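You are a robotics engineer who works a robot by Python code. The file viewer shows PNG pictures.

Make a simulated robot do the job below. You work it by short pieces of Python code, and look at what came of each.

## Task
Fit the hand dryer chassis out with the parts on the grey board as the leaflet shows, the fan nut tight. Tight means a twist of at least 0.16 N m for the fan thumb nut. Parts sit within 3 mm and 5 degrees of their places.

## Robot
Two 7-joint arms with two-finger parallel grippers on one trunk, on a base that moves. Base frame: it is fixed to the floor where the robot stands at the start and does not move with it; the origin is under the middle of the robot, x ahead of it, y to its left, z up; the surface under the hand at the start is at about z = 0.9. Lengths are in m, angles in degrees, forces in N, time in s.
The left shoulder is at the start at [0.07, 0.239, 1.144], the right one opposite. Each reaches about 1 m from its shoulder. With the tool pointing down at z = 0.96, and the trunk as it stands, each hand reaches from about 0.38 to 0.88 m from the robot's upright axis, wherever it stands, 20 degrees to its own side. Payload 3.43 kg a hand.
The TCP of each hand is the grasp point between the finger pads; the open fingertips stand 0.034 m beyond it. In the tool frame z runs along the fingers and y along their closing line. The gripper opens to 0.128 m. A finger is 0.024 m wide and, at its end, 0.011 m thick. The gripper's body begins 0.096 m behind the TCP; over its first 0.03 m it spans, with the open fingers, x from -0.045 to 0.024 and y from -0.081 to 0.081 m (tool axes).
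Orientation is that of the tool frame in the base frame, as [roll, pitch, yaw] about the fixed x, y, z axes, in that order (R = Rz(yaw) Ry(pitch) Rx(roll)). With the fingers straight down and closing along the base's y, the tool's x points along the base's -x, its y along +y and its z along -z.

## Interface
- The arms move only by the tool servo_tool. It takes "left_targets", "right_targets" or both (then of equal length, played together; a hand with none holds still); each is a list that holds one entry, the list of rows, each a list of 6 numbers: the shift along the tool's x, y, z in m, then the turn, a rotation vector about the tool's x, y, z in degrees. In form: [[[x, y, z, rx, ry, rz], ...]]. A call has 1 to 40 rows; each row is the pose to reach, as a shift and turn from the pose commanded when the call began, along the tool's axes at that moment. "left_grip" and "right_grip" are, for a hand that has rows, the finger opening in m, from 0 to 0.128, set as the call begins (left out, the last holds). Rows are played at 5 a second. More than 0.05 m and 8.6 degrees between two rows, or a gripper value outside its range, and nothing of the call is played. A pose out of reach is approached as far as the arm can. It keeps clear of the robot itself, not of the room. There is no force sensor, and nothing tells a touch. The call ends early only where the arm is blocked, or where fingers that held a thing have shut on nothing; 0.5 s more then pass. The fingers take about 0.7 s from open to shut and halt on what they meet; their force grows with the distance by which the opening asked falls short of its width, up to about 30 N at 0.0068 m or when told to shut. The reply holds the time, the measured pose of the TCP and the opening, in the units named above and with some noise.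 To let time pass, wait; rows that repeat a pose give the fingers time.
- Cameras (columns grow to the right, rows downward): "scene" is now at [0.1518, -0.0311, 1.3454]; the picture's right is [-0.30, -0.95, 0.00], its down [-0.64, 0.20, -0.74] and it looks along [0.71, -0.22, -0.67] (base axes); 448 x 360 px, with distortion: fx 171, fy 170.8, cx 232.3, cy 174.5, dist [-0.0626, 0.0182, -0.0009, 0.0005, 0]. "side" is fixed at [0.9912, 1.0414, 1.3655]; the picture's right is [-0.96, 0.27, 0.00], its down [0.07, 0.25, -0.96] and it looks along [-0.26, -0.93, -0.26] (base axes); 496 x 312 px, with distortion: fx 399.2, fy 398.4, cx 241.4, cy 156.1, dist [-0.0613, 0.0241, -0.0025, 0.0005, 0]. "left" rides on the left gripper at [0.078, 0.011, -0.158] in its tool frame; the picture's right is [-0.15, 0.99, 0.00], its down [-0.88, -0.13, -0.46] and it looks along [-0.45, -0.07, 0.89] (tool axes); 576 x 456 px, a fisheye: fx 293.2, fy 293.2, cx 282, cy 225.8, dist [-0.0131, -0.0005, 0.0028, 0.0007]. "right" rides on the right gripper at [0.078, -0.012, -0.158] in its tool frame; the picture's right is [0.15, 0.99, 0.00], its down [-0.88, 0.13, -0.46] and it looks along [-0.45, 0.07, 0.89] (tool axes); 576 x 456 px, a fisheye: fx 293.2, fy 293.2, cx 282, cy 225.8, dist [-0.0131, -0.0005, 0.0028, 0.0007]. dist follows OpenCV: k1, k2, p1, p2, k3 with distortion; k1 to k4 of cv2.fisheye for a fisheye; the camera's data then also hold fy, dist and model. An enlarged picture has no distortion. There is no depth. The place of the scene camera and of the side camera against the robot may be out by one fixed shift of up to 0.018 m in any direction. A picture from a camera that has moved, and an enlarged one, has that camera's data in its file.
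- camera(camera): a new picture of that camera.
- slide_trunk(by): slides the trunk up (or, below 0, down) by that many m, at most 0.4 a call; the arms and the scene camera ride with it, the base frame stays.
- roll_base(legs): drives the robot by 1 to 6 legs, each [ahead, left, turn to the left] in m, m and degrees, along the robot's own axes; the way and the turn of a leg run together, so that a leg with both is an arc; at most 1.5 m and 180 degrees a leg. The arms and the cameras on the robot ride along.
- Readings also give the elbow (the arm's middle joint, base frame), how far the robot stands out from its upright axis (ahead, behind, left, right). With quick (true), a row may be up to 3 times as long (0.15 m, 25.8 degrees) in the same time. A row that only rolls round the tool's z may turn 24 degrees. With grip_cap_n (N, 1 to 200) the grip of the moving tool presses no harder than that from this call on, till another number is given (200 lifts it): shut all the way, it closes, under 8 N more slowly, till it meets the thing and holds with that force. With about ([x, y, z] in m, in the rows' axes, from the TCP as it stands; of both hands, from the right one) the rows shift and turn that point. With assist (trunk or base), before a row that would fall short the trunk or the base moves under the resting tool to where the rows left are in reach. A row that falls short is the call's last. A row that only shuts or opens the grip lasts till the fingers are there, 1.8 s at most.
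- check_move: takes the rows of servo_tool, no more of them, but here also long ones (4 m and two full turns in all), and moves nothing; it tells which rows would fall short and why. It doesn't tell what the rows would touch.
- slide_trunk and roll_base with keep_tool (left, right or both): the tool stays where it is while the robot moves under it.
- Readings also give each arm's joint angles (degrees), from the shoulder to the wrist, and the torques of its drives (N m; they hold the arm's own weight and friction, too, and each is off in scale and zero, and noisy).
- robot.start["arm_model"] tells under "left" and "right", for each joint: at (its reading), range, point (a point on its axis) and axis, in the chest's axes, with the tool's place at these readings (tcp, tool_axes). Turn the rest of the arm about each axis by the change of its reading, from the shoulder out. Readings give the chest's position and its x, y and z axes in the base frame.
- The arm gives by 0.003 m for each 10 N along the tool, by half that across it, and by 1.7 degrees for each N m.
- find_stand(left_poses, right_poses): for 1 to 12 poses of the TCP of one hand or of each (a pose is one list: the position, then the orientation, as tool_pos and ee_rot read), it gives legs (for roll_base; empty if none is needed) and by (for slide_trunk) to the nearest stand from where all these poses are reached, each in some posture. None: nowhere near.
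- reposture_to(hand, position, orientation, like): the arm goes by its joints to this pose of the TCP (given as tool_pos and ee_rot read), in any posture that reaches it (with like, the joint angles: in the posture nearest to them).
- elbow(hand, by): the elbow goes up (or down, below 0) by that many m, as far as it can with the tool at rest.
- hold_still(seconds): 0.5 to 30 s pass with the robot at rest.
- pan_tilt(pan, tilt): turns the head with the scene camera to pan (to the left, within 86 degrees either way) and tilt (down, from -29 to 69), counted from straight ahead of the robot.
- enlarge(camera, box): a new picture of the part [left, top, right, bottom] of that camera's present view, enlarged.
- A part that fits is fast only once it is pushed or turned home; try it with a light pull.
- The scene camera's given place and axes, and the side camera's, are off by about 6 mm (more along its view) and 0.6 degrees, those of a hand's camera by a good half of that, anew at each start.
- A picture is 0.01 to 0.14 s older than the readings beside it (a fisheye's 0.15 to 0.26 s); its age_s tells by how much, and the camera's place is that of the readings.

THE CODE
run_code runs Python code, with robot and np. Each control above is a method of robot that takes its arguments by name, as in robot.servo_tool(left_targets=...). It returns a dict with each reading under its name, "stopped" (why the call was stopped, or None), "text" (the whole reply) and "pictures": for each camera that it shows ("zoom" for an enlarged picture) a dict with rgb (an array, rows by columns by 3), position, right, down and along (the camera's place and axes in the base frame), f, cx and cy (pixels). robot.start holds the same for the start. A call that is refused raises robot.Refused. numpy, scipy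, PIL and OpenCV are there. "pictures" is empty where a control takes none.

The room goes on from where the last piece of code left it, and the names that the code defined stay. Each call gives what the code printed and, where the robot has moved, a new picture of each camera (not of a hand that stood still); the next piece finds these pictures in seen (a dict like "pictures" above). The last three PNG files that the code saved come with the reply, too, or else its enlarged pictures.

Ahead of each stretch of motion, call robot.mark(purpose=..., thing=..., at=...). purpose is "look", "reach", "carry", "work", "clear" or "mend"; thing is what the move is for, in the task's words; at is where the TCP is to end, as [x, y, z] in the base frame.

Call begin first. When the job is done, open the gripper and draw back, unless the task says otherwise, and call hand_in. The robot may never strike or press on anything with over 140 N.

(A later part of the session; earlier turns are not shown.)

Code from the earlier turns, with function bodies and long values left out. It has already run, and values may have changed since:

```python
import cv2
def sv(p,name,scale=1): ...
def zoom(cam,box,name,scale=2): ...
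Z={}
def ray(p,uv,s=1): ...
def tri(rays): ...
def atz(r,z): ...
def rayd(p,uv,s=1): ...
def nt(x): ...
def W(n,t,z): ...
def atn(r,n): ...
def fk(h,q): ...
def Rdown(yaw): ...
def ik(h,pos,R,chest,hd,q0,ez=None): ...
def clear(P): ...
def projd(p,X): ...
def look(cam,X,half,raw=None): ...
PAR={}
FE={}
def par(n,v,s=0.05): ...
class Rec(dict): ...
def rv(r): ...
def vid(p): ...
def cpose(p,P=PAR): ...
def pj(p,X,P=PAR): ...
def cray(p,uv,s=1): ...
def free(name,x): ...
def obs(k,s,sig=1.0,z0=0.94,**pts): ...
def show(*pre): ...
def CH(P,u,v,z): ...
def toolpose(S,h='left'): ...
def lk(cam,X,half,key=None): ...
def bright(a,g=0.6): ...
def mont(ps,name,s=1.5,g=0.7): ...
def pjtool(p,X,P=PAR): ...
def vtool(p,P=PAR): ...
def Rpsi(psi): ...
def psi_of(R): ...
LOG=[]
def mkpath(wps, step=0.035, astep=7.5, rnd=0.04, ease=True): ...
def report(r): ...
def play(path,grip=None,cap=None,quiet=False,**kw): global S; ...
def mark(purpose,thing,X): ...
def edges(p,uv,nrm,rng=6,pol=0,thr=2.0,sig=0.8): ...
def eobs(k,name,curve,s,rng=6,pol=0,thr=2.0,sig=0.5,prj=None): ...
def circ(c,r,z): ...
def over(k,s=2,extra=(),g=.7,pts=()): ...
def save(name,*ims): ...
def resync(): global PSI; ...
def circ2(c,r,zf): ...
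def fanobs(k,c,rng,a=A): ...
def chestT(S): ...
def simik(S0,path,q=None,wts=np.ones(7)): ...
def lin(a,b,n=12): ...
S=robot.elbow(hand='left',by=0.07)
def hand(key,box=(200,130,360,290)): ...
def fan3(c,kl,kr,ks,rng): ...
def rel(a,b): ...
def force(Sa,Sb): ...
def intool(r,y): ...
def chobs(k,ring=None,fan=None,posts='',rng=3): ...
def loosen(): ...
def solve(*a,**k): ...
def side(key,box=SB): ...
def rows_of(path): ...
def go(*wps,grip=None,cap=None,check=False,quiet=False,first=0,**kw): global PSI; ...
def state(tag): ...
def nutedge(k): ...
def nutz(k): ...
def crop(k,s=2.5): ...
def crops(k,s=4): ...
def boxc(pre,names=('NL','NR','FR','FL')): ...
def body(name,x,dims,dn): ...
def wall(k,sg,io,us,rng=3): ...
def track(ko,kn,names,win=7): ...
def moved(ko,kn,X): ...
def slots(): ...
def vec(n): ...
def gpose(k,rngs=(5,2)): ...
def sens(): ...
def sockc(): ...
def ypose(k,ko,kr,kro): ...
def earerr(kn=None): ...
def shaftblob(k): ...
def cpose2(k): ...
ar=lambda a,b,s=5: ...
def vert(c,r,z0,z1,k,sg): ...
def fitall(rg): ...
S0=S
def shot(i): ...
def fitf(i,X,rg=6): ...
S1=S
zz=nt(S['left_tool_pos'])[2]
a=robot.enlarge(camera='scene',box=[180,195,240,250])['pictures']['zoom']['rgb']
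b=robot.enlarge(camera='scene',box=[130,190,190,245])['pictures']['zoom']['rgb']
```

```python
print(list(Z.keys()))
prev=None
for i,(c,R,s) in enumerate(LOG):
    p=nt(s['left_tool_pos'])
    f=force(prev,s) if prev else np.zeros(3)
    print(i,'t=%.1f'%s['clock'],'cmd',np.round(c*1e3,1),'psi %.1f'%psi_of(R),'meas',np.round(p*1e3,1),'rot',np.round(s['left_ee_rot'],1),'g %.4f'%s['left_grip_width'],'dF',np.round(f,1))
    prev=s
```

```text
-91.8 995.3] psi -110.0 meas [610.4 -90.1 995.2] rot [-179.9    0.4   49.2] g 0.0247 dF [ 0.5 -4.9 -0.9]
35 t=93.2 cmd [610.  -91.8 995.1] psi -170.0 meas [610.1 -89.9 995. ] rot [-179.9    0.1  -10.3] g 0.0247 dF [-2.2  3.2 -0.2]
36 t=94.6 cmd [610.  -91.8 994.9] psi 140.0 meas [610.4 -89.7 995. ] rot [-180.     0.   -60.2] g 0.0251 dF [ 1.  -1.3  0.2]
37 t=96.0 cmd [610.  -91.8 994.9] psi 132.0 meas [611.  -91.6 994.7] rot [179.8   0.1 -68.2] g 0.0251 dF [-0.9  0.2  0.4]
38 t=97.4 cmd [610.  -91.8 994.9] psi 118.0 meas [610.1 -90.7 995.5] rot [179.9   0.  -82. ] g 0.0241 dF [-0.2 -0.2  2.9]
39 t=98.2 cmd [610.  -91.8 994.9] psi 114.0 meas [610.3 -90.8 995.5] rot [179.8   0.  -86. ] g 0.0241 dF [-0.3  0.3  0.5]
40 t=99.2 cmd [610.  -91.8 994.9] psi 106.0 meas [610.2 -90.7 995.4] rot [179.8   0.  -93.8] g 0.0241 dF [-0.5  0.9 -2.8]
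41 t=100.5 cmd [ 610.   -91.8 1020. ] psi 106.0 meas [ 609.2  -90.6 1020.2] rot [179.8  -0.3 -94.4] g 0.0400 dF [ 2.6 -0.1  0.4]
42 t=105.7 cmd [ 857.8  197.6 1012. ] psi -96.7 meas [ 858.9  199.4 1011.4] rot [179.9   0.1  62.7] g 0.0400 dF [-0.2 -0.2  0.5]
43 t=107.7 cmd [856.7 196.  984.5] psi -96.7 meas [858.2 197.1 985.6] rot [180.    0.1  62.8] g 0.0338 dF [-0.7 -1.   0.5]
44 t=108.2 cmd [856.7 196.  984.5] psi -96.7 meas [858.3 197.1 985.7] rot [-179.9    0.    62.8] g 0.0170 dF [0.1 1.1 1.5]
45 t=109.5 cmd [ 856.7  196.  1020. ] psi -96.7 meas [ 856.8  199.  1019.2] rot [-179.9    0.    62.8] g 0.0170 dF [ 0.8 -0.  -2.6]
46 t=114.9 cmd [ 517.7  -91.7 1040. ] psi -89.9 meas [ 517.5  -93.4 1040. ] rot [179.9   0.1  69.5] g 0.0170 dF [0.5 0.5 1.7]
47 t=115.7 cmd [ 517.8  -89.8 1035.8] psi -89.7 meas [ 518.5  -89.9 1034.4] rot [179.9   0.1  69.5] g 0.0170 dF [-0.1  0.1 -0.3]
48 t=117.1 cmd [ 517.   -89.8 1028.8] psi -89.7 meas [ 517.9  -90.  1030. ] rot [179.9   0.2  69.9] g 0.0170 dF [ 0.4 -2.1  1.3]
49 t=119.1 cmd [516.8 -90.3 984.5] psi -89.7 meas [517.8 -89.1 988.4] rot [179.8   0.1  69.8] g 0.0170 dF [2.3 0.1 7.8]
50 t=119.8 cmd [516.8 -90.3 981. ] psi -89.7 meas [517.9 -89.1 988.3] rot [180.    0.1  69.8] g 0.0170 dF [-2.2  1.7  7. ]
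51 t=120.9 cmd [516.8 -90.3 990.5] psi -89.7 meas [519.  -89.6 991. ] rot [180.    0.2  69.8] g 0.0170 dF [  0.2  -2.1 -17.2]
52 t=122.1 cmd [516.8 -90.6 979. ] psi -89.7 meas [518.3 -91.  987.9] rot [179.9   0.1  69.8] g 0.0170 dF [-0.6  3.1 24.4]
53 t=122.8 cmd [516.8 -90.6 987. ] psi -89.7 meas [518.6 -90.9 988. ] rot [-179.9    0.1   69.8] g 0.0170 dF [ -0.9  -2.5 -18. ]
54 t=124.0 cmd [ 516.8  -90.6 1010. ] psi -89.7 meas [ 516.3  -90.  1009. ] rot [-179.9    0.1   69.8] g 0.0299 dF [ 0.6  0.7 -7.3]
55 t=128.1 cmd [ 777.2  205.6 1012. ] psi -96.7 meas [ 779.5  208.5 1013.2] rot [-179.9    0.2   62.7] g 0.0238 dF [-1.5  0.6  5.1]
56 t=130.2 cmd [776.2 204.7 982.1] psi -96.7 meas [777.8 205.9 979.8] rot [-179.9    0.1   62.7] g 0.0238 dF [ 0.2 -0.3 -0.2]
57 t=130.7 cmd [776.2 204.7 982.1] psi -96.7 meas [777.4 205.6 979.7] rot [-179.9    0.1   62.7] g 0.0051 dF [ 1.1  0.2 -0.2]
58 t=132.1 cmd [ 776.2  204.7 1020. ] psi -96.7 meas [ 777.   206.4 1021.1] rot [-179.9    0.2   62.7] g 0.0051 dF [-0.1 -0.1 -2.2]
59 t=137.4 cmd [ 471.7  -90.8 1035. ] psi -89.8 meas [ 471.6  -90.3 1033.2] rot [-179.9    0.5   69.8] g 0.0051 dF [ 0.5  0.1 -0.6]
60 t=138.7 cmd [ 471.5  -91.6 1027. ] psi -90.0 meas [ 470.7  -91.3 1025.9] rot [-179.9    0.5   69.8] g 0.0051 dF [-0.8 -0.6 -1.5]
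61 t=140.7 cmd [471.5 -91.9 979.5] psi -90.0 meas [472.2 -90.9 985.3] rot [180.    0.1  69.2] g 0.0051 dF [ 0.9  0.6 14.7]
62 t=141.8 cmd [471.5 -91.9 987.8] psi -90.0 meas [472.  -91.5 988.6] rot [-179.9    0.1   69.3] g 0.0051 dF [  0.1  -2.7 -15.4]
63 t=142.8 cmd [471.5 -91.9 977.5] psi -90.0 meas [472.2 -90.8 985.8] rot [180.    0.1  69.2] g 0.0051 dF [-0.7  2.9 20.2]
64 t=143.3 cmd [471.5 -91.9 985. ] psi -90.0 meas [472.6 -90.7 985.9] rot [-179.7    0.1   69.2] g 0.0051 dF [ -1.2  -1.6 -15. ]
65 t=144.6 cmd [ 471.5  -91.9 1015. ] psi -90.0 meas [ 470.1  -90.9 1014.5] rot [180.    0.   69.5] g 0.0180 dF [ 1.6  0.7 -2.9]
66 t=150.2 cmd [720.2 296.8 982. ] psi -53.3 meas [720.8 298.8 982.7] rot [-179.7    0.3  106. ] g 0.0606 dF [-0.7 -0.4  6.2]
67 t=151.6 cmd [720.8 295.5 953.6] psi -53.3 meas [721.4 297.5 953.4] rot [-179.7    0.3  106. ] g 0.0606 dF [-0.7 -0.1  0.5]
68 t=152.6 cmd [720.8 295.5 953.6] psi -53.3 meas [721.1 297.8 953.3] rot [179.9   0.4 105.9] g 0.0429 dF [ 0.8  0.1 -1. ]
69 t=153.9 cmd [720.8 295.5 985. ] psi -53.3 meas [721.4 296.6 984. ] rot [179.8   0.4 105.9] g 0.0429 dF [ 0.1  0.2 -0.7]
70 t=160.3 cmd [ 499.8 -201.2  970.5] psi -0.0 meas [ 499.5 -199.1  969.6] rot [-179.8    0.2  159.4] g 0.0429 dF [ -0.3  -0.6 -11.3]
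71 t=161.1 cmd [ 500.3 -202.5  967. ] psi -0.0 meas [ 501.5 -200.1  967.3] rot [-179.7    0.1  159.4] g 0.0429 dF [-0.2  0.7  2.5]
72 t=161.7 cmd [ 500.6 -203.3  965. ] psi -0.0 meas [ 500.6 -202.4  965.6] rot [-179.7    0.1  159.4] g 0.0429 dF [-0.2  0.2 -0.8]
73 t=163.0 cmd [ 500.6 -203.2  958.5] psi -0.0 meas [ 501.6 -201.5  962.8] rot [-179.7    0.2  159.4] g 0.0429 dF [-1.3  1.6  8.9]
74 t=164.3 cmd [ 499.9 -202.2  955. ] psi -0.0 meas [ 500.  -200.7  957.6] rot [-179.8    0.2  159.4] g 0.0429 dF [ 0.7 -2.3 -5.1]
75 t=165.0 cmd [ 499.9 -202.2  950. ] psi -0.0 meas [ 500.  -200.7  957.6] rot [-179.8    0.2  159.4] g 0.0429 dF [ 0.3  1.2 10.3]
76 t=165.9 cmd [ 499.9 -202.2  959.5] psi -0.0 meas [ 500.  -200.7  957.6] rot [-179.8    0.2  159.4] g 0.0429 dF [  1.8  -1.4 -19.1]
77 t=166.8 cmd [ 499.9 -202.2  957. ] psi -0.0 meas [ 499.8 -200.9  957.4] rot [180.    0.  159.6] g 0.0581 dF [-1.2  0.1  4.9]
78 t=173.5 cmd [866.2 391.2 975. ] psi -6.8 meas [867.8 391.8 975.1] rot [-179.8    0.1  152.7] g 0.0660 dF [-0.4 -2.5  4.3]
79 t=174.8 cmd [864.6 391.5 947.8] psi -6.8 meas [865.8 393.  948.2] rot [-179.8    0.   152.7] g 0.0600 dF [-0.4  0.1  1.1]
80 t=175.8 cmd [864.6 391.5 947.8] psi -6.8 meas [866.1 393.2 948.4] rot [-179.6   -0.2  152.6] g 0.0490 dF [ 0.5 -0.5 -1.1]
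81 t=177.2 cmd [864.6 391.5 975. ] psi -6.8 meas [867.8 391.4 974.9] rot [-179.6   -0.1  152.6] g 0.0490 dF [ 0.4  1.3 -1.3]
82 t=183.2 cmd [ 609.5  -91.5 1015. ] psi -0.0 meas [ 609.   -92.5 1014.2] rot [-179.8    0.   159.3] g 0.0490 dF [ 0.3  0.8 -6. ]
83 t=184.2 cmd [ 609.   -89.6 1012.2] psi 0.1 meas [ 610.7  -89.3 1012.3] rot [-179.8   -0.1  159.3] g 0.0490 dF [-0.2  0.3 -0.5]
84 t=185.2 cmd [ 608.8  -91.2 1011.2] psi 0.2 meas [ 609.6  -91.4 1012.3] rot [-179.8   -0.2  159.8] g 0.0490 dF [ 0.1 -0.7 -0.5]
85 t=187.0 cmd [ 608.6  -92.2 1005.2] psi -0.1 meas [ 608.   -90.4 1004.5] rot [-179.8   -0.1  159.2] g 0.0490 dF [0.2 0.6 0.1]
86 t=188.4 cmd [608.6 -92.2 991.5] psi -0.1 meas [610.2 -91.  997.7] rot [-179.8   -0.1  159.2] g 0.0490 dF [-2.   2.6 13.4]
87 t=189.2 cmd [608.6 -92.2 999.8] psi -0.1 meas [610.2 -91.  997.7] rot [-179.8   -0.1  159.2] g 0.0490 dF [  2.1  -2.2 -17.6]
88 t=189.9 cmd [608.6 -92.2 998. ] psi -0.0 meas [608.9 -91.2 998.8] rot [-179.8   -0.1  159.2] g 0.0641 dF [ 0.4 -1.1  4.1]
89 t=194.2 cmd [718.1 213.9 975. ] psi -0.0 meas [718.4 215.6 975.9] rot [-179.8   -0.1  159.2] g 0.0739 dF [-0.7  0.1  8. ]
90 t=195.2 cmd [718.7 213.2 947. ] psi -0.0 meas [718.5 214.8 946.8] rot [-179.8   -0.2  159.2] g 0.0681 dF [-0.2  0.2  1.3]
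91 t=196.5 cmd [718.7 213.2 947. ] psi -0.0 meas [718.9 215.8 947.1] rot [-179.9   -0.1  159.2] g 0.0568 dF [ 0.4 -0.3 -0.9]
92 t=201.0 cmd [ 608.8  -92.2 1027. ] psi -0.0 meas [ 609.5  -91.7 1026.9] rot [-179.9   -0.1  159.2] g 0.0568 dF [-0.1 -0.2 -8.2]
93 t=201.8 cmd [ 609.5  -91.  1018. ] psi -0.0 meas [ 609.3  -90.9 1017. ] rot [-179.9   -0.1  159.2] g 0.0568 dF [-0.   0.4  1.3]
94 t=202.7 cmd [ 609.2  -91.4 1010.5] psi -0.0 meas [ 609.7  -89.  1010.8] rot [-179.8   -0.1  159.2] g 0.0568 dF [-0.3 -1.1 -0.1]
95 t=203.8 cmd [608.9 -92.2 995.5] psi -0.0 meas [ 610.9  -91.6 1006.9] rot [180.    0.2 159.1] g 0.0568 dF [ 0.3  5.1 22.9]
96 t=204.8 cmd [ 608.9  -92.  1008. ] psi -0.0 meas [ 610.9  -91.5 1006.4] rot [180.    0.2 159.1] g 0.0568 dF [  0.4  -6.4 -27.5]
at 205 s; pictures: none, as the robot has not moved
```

```python
B=lambda k,g=.6:bright(Z[k]['rgb'],g)
def grid(rows):
    rr=[]
    for r in rows:
        H=max(i.shape[0] for i in r); rr.append(np.hstack([np.pad(i,((0,H-i.shape[0]),(0,0),(0,0))) for i in r]))
    Wd=max(r.shape[1] for r in rr); return np.vstack([np.pad(r,((0,0),(0,Wd-r.shape[1]),(0,0))) for r in rr])
save('a.png',grid([[B('h7'),B('h8'),B('h9')],[B('h7w'),B('h8w'),B('h9w')]]))
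save('b.png',grid([[B('g15'),B('g16'),B('g17')],[B('g15w'),B('g16w'),B('g17w')]]))
save('c.png',grid([[B('r17'),B('r18'),B('h10')],[B('r21'),B('r22'),B('r30b')]]))
for k in ('h6','h7','h8','h9','h10','g14','g15','g16','g17'): print(k,vtool(Z[k])[0])
```

```text
h6 [ 0.5176 -0.0896  1.0299]
h7 [ 0.5172 -0.0897  0.9888]
h8 [ 0.5173 -0.0897  0.9887]
h9 [ 0.5177 -0.0896  0.9901]
h10 [ 0.5172 -0.0904  0.9895]
g14 [ 0.4718 -0.0911  1.0282]
g15 [ 0.4716 -0.0915  0.9849]
g16 [ 0.4721 -0.0914  0.9871]
g17 [ 0.4715 -0.0913  0.9855]
at 205 s; pictures: a.png, b.png, c.png
```

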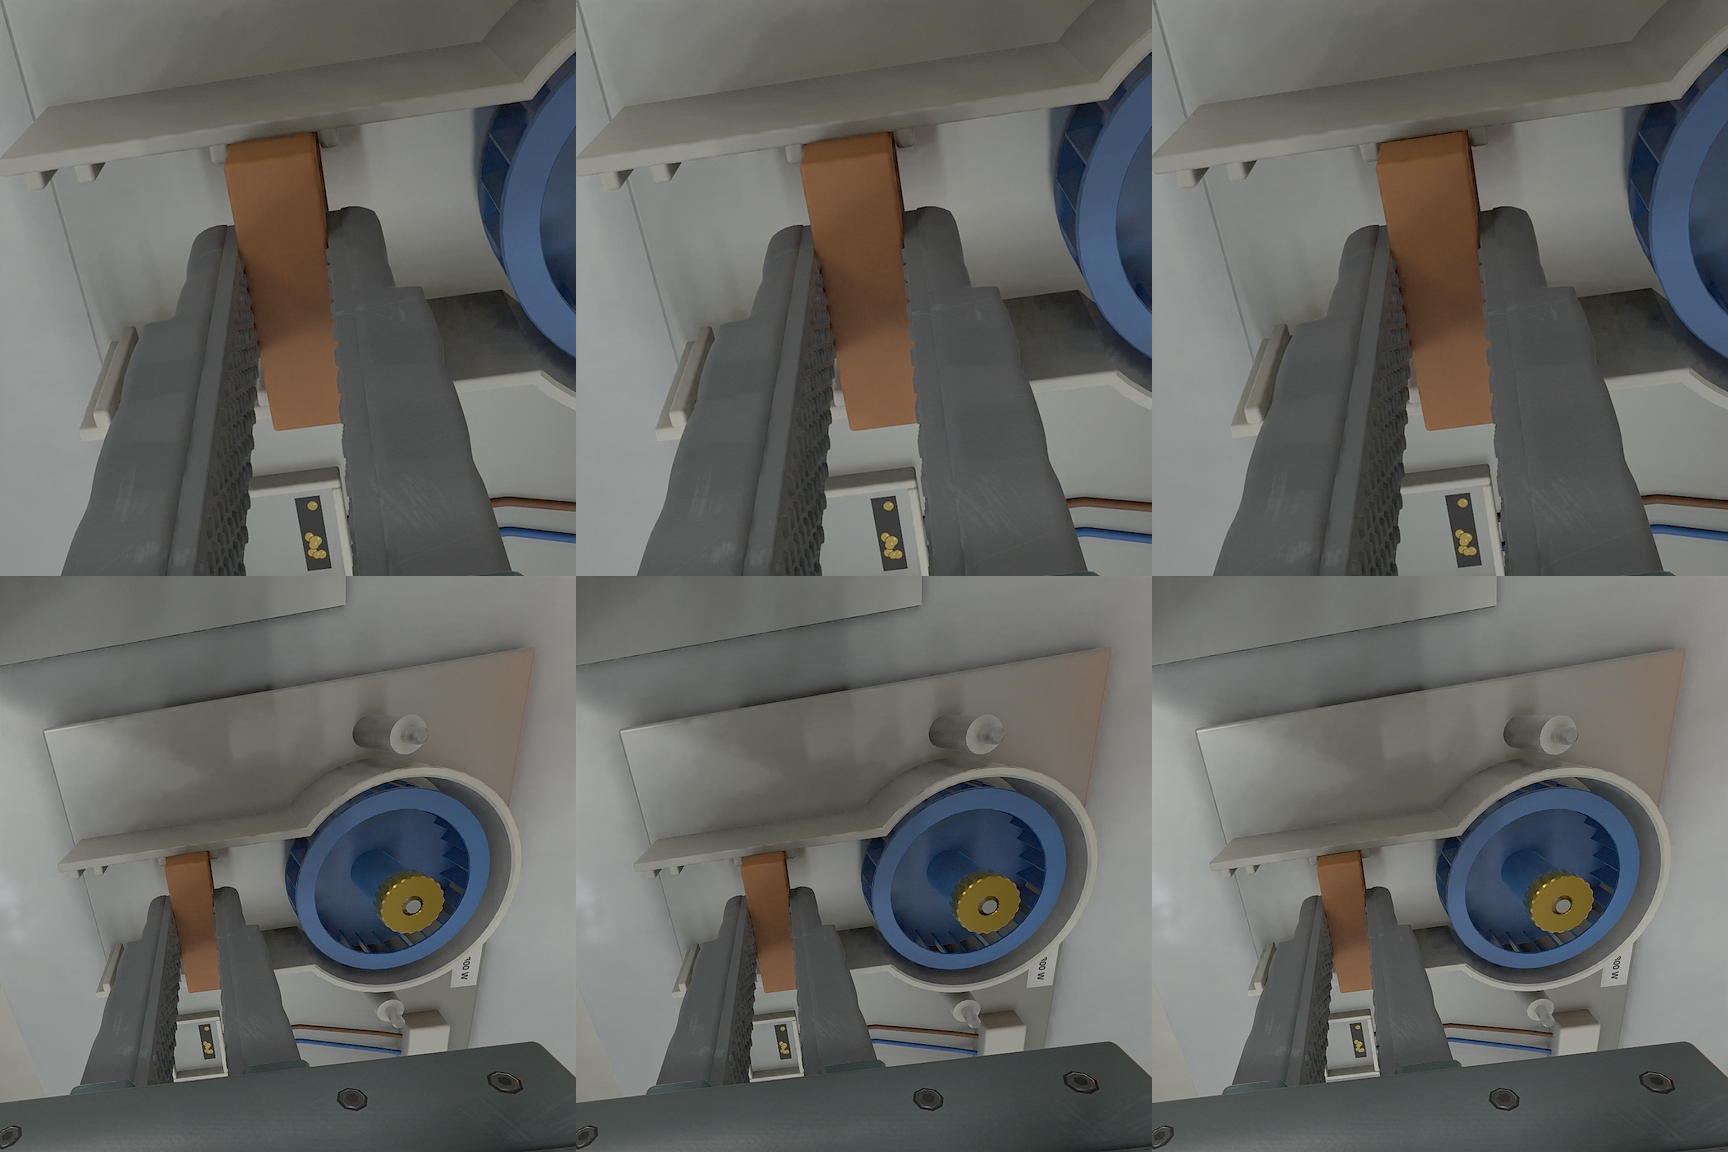

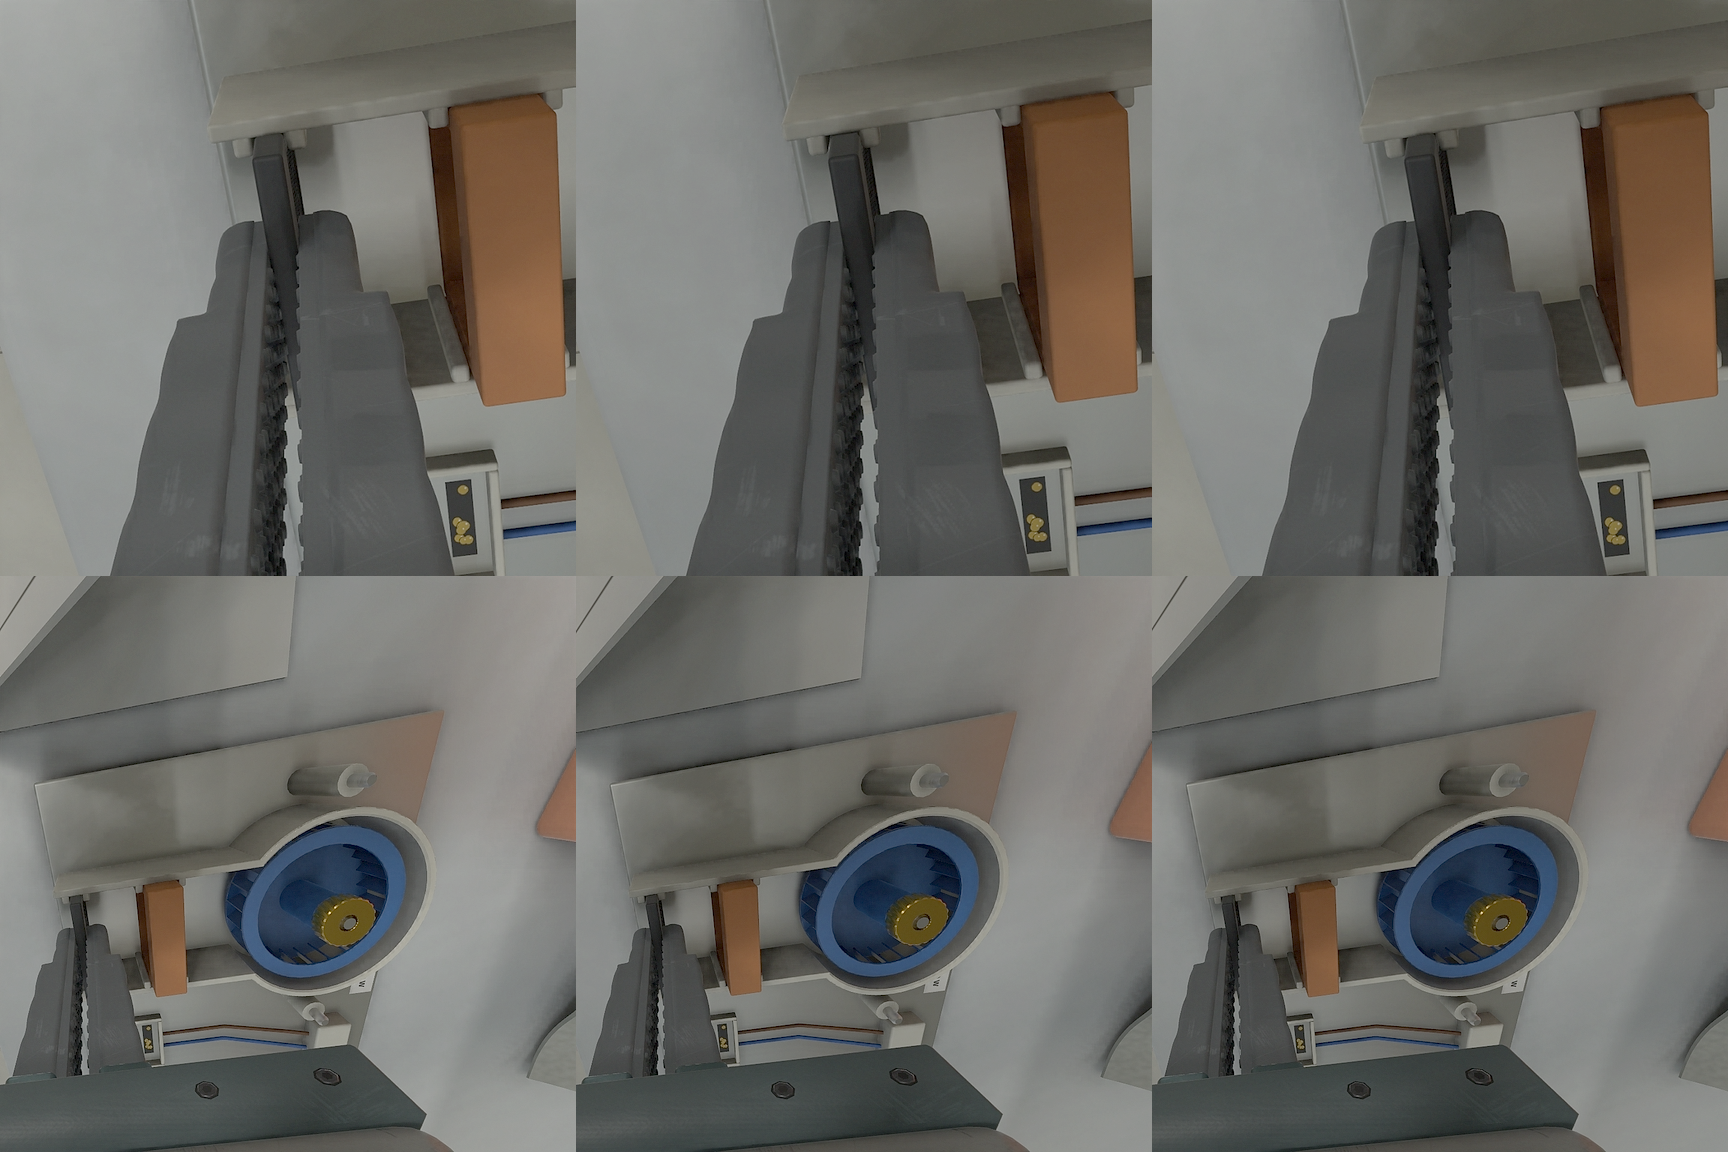

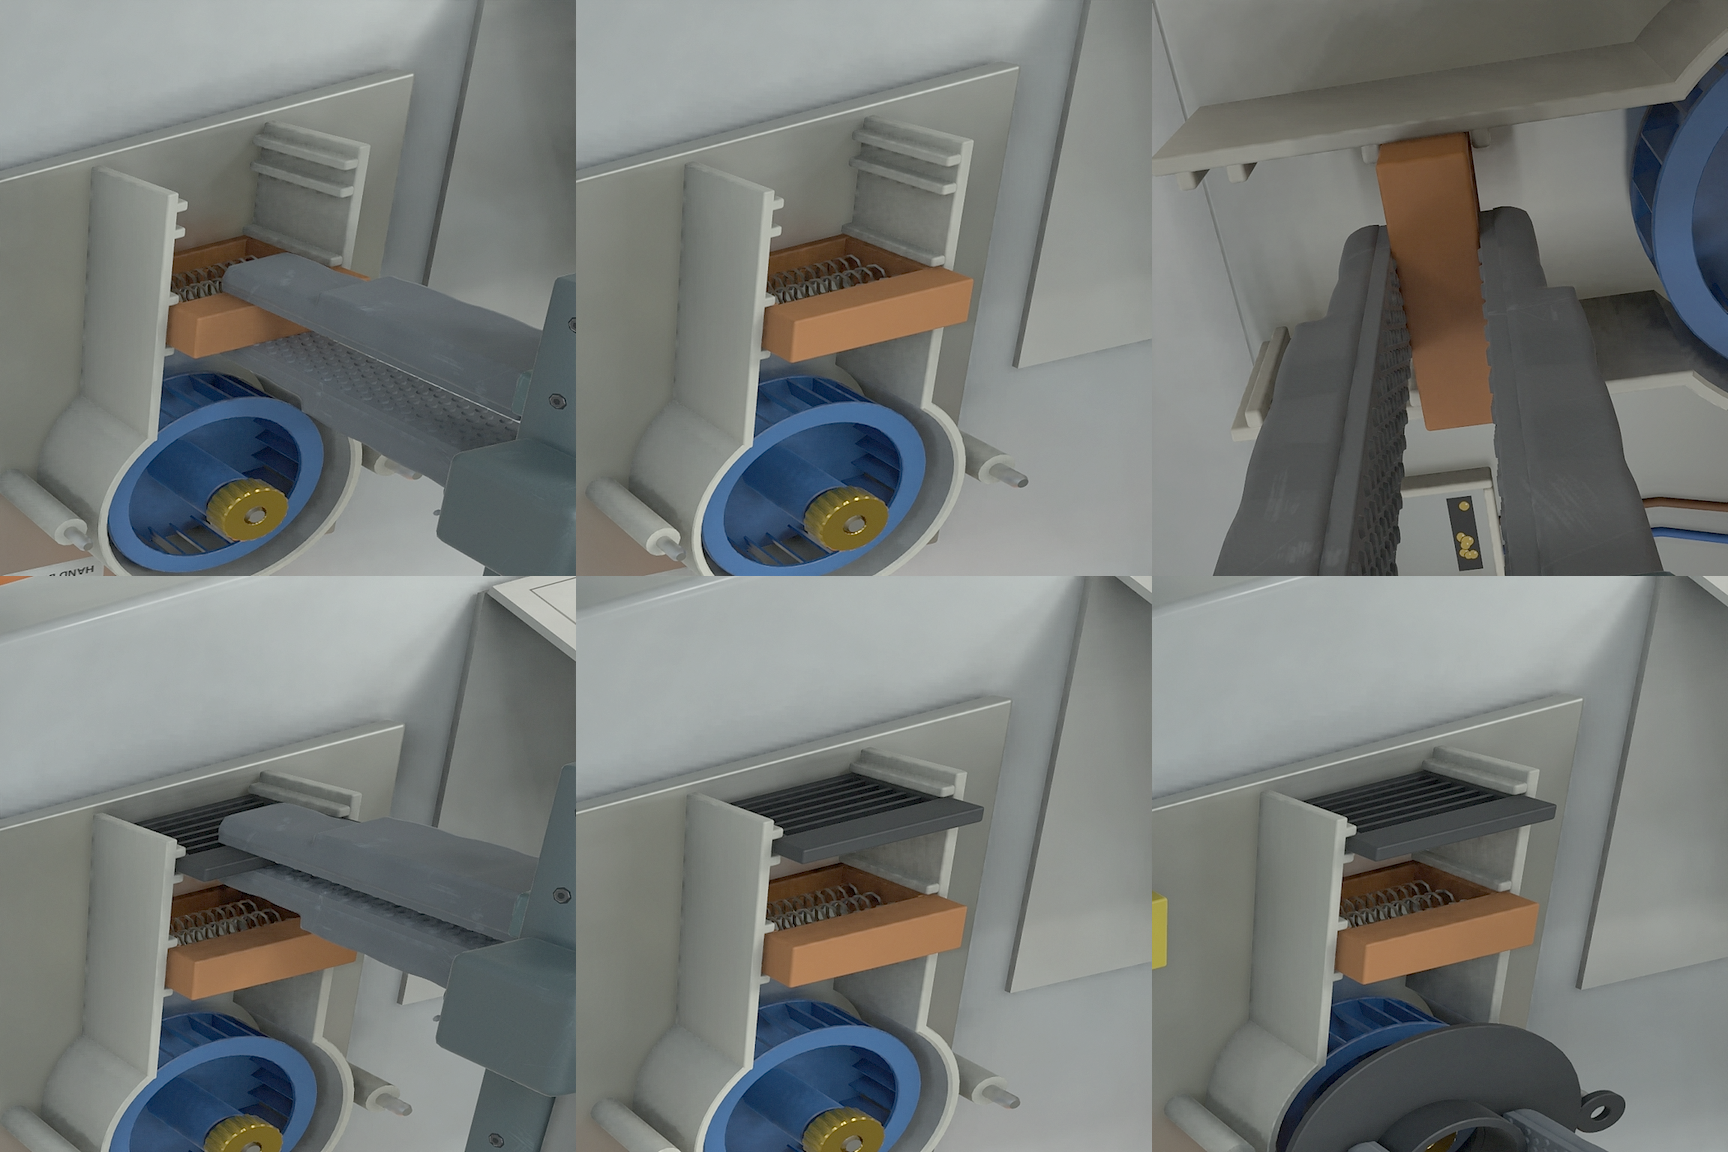

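```python
for nm,u in (('H',-0.092),('G',-0.138)):
    for sd,v in (('L',0.03),('R',-0.03)):
        lk('left',(0.6098+u,-0.0911+v,0.962),0.022,nm+sd)
    lk('left',(0.6098+u,-0.0911,0.962),0.045,nm+'w')
    lk('right',(0.6098+u,-0.0911,0.95),0.05,nm+'r')
    lk('scene',(0.6098+u,-0.0911,0.95),0.06,nm+'s')
save('a.png',grid([[B('GR'),B('Gw'),B('GL')],[B('HR'),B('Hw'),B('HL')]]))
save('b.png',grid([[B('Gr'),B('Hr')],[B('Gs'),B('Hs')]]))
```

```text
at 205 s; pictures: a.png, b.png
```

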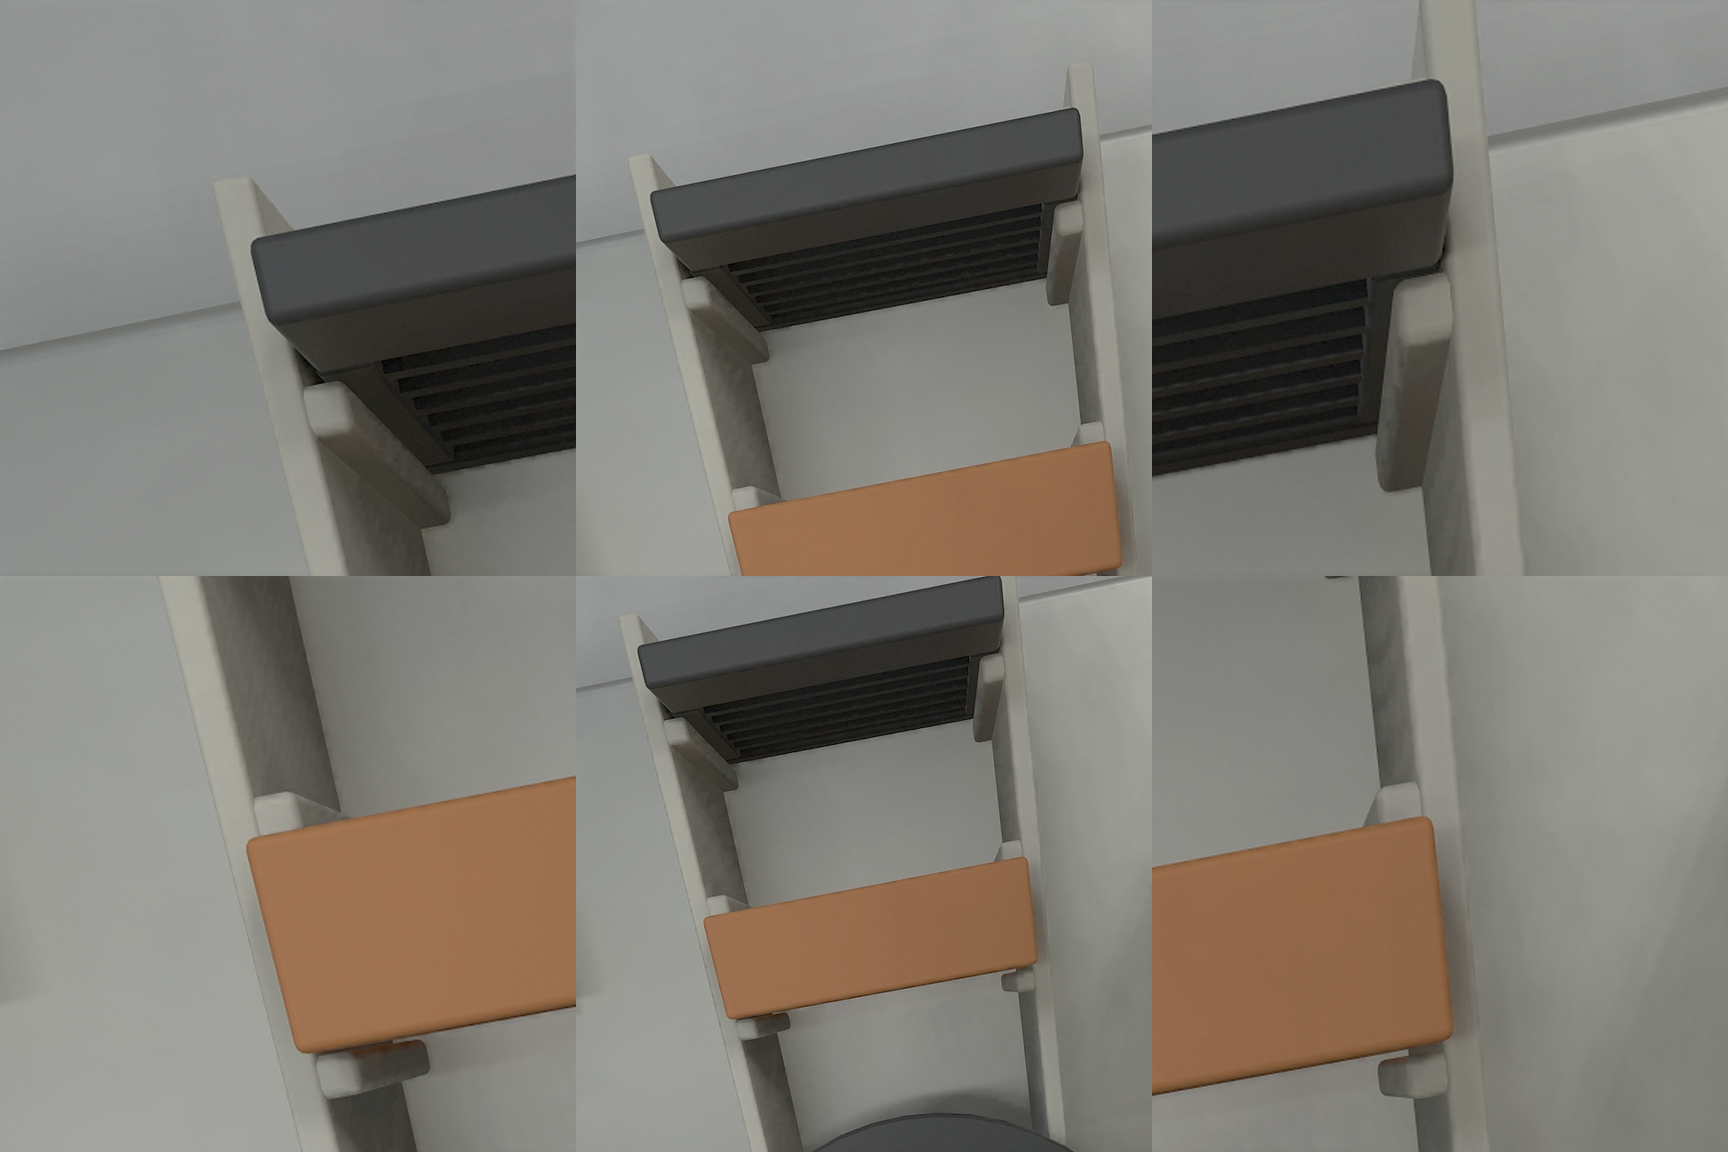

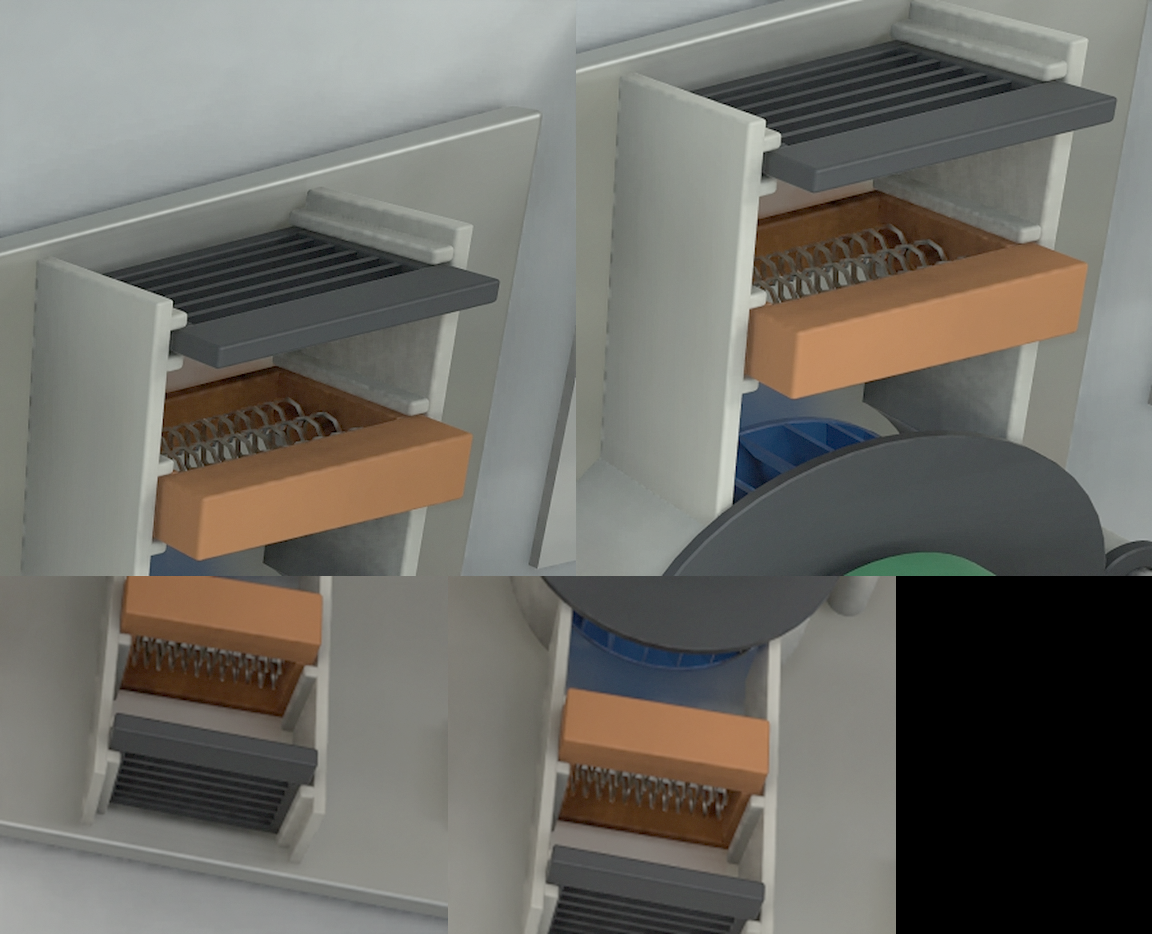

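```python
def rect(nm,base):
    # s: 0..4 round the top face
    def f(P,s):
        a,b=P[base+'.a'],P[base+'.b']; C=np.array([[-a,-b],[-a,b],[a,b],[a,-b],[-a,-b]]); i=np.floor(s).astype(int)%4; w=(s-np.floor(s))[:,None]
        q=C[i]*(1-w)+C[i+1]*w; y=P[nm+'.y']
        return CH(P,P[nm+'.u']+q[:,0]-y*q[:,1],P[nm+'.v']+q[:,1]+y*q[:,0],P[nm+'.z'])
    return f
def newr(nm,u): par(nm+'.u',u,.003);par(nm+'.v',0,.003);par(nm+'.y',0,.03);par(nm+'.z',0.9725,.002)
par('HT.a',.009,.001);par('HT.b',.031,.001);par('GR.a',.003,.001);par('GR.b',.031,.001)
newr('HT',-0.092);newr('GR',-0.138)
hr,gr=rect('HT','HT'),rect('GR','GR')
e=lambda *ii:np.concatenate([i+np.linspace(.15,.85,10) for i in ii])
for rg in (6,3):
    eobs('Hw','h',hr,e(0,1,2,3),rg); eobs('Gw','g',gr,e(0,1,3),rg)
    eobs('Hr','h',hr,e(1,2),rg); eobs('Hr','g',gr,e(1,2),rg)
    eobs('Hs','h',hr,e(2),rg); eobs('Gs','g',gr,e(2),rg)
    for sg in (-1,1):
        wall('Hw',sg,'o',np.linspace(-.145,-.06,20),rg); wall('Hw',sg,'i',np.r_[np.linspace(-.125,-.11,8),np.linspace(-.075,-.06,8)],rg)
    wall('Hr',-1,'i',np.r_[np.linspace(-.125,-.11,8),np.linspace(-.075,-.05,8)],rg); wall('Hr',1,'o',np.r_[np.linspace(-.125,-.105,8),np.linspace(-.07,-.05,8)],rg)
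    solve(3)
show('HT');show('GR');show('ch.u')
pts=[FE[n](PAR) for n in ('L2','L3','L4','R2','R3','R4')]
save('a.png',over('Hw',1.6,pts=pts),over('Gw',1.6,pts=pts));save('b.png',over('Hr',1.6,pts=pts))
```

```text
HT.a=9.07(0.06)  HT.b=31.42(0.09)  HT.u=-91.80(0.14)  HT.v=0.51(0.07)  HT.y=4.27(3.23)  HT.z=971.44(0.52)
GR.a=3.07(0.10)  GR.b=31.38(0.07)  GR.u=-137.86(0.17)  GR.v=0.60(0.06)  GR.y=-6.89(2.78)  GR.z=971.41(0.52)
ch.u1=-143.51(0.12)  ch.u2=-132.49(0.11)  ch.u3=-103.63(0.10)  ch.u4=-80.63(0.09)
at 205 s; pictures: a.png, b.png
```

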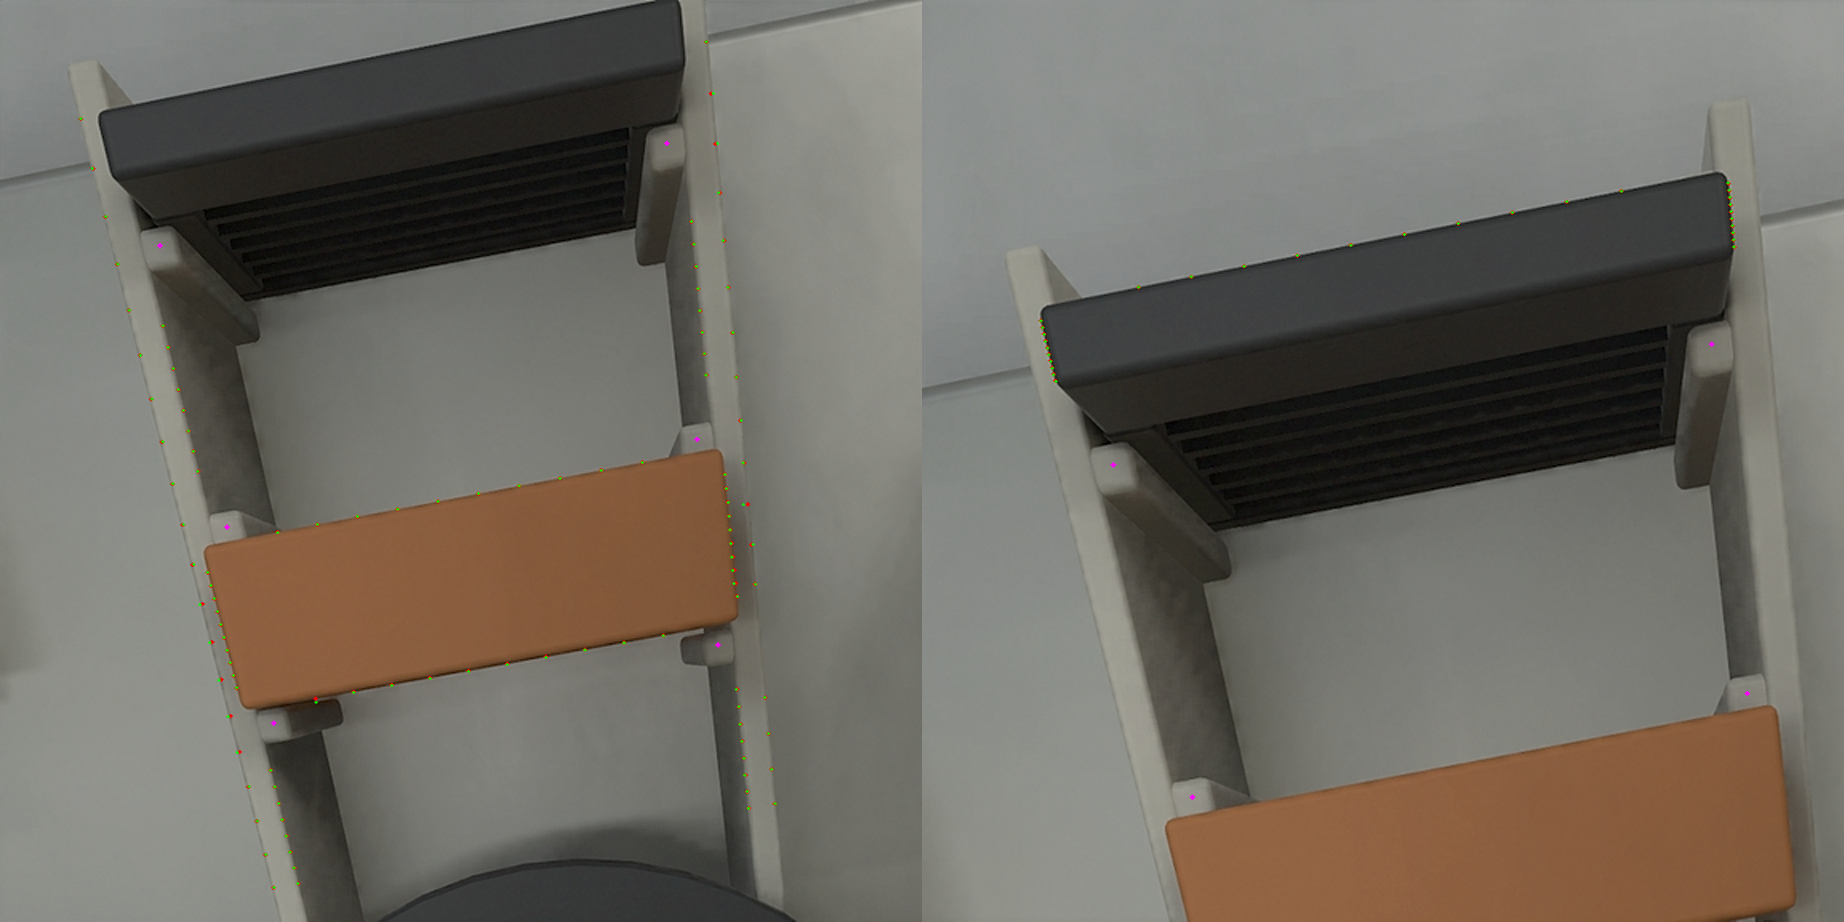

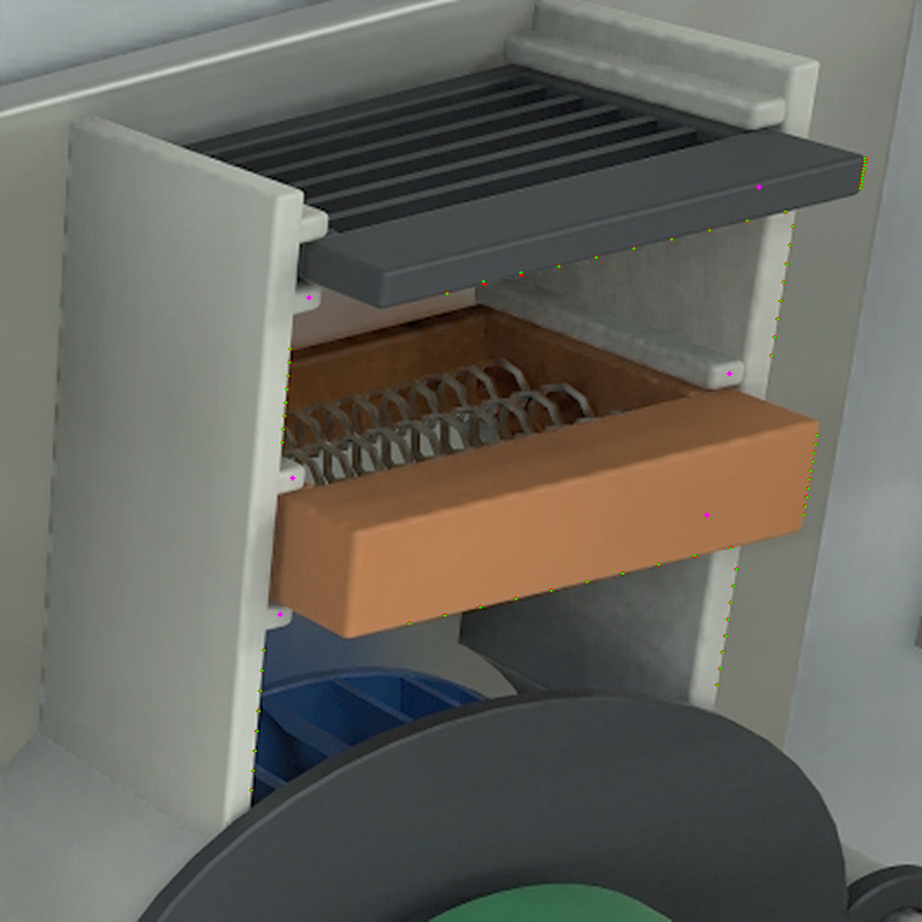

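```python
def shift(a,b,x,y,w=22):
    Ga=cv2.GaussianBlur(Z[a]['rgb'].astype(np.float32).mean(2),(0,0),1); Gb=cv2.GaussianBlur(Z[b]['rgb'].astype(np.float32).mean(2),(0,0),1)
    T=Ga[y-w:y+w+1,x-w:x+w+1]; M=np.float32([[1,0,x-w],[0,1,y-w]])
    try: c,M=cv2.findTransformECC(T,Gb,M,cv2.MOTION_TRANSLATION,(3,100,1e-5),None,1)
    except Exception: return None
    return np.round([M[0,2]-(x-w),M[1,2]-(y-w)],2)
for a,b in (('h7','h8'),('h8','h9'),('h8','h10')):
    print(a,b,'ribs',shift(a,b,65,175,30),'wall corner',shift(a,b,530,90),'far wall',shift(a,b,105,420),'socket',shift(a,b,315,530,26),'| part',shift(a,b,280,425,12))
for a,b in (('g15','g16'),('g15','g17')):
    print(a,b,'wall end',shift(a,b,222,135,16),'rib',shift(a,b,438,115),'far',shift(a,b,480,390),'socket',shift(a,b,462,515,26),'| part',shift(a,b,268,165,10))
for a,b in (('r17','r18'),):
    print(a,b,'wall',shift(a,b,175,200),'wallL',shift(a,b,355,160),'| heater',shift(a,b,198,352,10))
for a,b in (('r21','r22'),):
    print(a,b,'wall',shift(a,b,170,262,14),'wallL',shift(a,b,350,220,14),'heater',shift(a,b,195,415,10),'| grille',shift(a,b,200,298,10))
print(Z['h8']['f']/0.2/1e3,'px/mm')
```

```text
h7 h8 ribs [-0.21 -0.26] wall corner [-0.04 -0.02] far wall [-0.14 -0.01] socket [-0.01  0.26] | part [0.   0.02]
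h8 h9 ribs [-0.3  -1.84] wall corner [-3.34 -0.71] far wall [-0.02 -2.37] socket [-1.76 -3.31] | part [0.03 0.02]
h8 h10 ribs [-0.13  0.08] wall corner [0.17 0.25] far wall [-0.19  0.31] socket [-0.39 -0.03] | part [0.01 0.05]
g15 g16 wall end [-1.53 -2.25] rib [-3.02 -2.  ] far [-3.39 -3.64] socket [-1.88 -3.3 ] | part [-0.03  0.03]
g15 g17 wall end [-0.09  0.27] rib [-0.07  0.16] far [0.08 0.14] socket [0.15 0.13] | part [-0.15  0.06]
r17 r18 wall None wallL None | heater None
r21 r22 wall None wallL [ 0.75 -3.35] heater [ 22.51 -12.47] | grille None
4.6339999999999995 px/mm
at 205 s; pictures: none, as the robot has not moved
```

```python
mark('clear','filter cap',(0.609,-0.092,1.14))
go((0.6089,-0.0920,1.0060,0),grip=0.074,ease=False)
assert S['left_grip_width']>0.066
go((0.6089,-0.0920,1.14,0),grip=0.09)
lk('side',(0.6097,-0.0912,0.97),0.07,'E1'); lk('right',(0.56,-0.12,0.95),0.15,'E2'); lk('scene',(0.56,-0.13,0.95),0.16,'E3'); lk('left',(0.565,-0.13,0.95),0.15,'E4')
save('a.png',grid([[B('E4'),B('E2')],[B('E1'),B('E3')]]))
```

```text
t=205.7 stopped None | pos [ 0.6107 -0.0916  1.0067] psi -0.4 tilt [0.1 0.1] | cmd [ 0.6089 -0.092   1.006 ] | grip 0.074
   q [87.5, 31.9, -114.0, 109.2, 78.7, -67.0, 104.0] tau [24.2, 1.38, 7.62, 0.81, -0.11, 0.07, 0.03] elbow [0.649 0.219 1.384] chest z 1.4102
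t=207.4 stopped None | pos [ 0.6089 -0.0894  1.1419] psi -0.4 tilt [0.1 0.1] | cmd [ 0.6089 -0.092   1.14  ] | grip 0.0899
   q [99.8, 34.7, -108.1, 114.8, 91.9, -75.4, 102.5] tau [23.93, 0.12, 8.18, -1.24, 0.02, 0.0, 0.01] elbow [0.641 0.239 1.463] chest z 1.4099
at 207 s; pictures: scene, left, side, a.png
```

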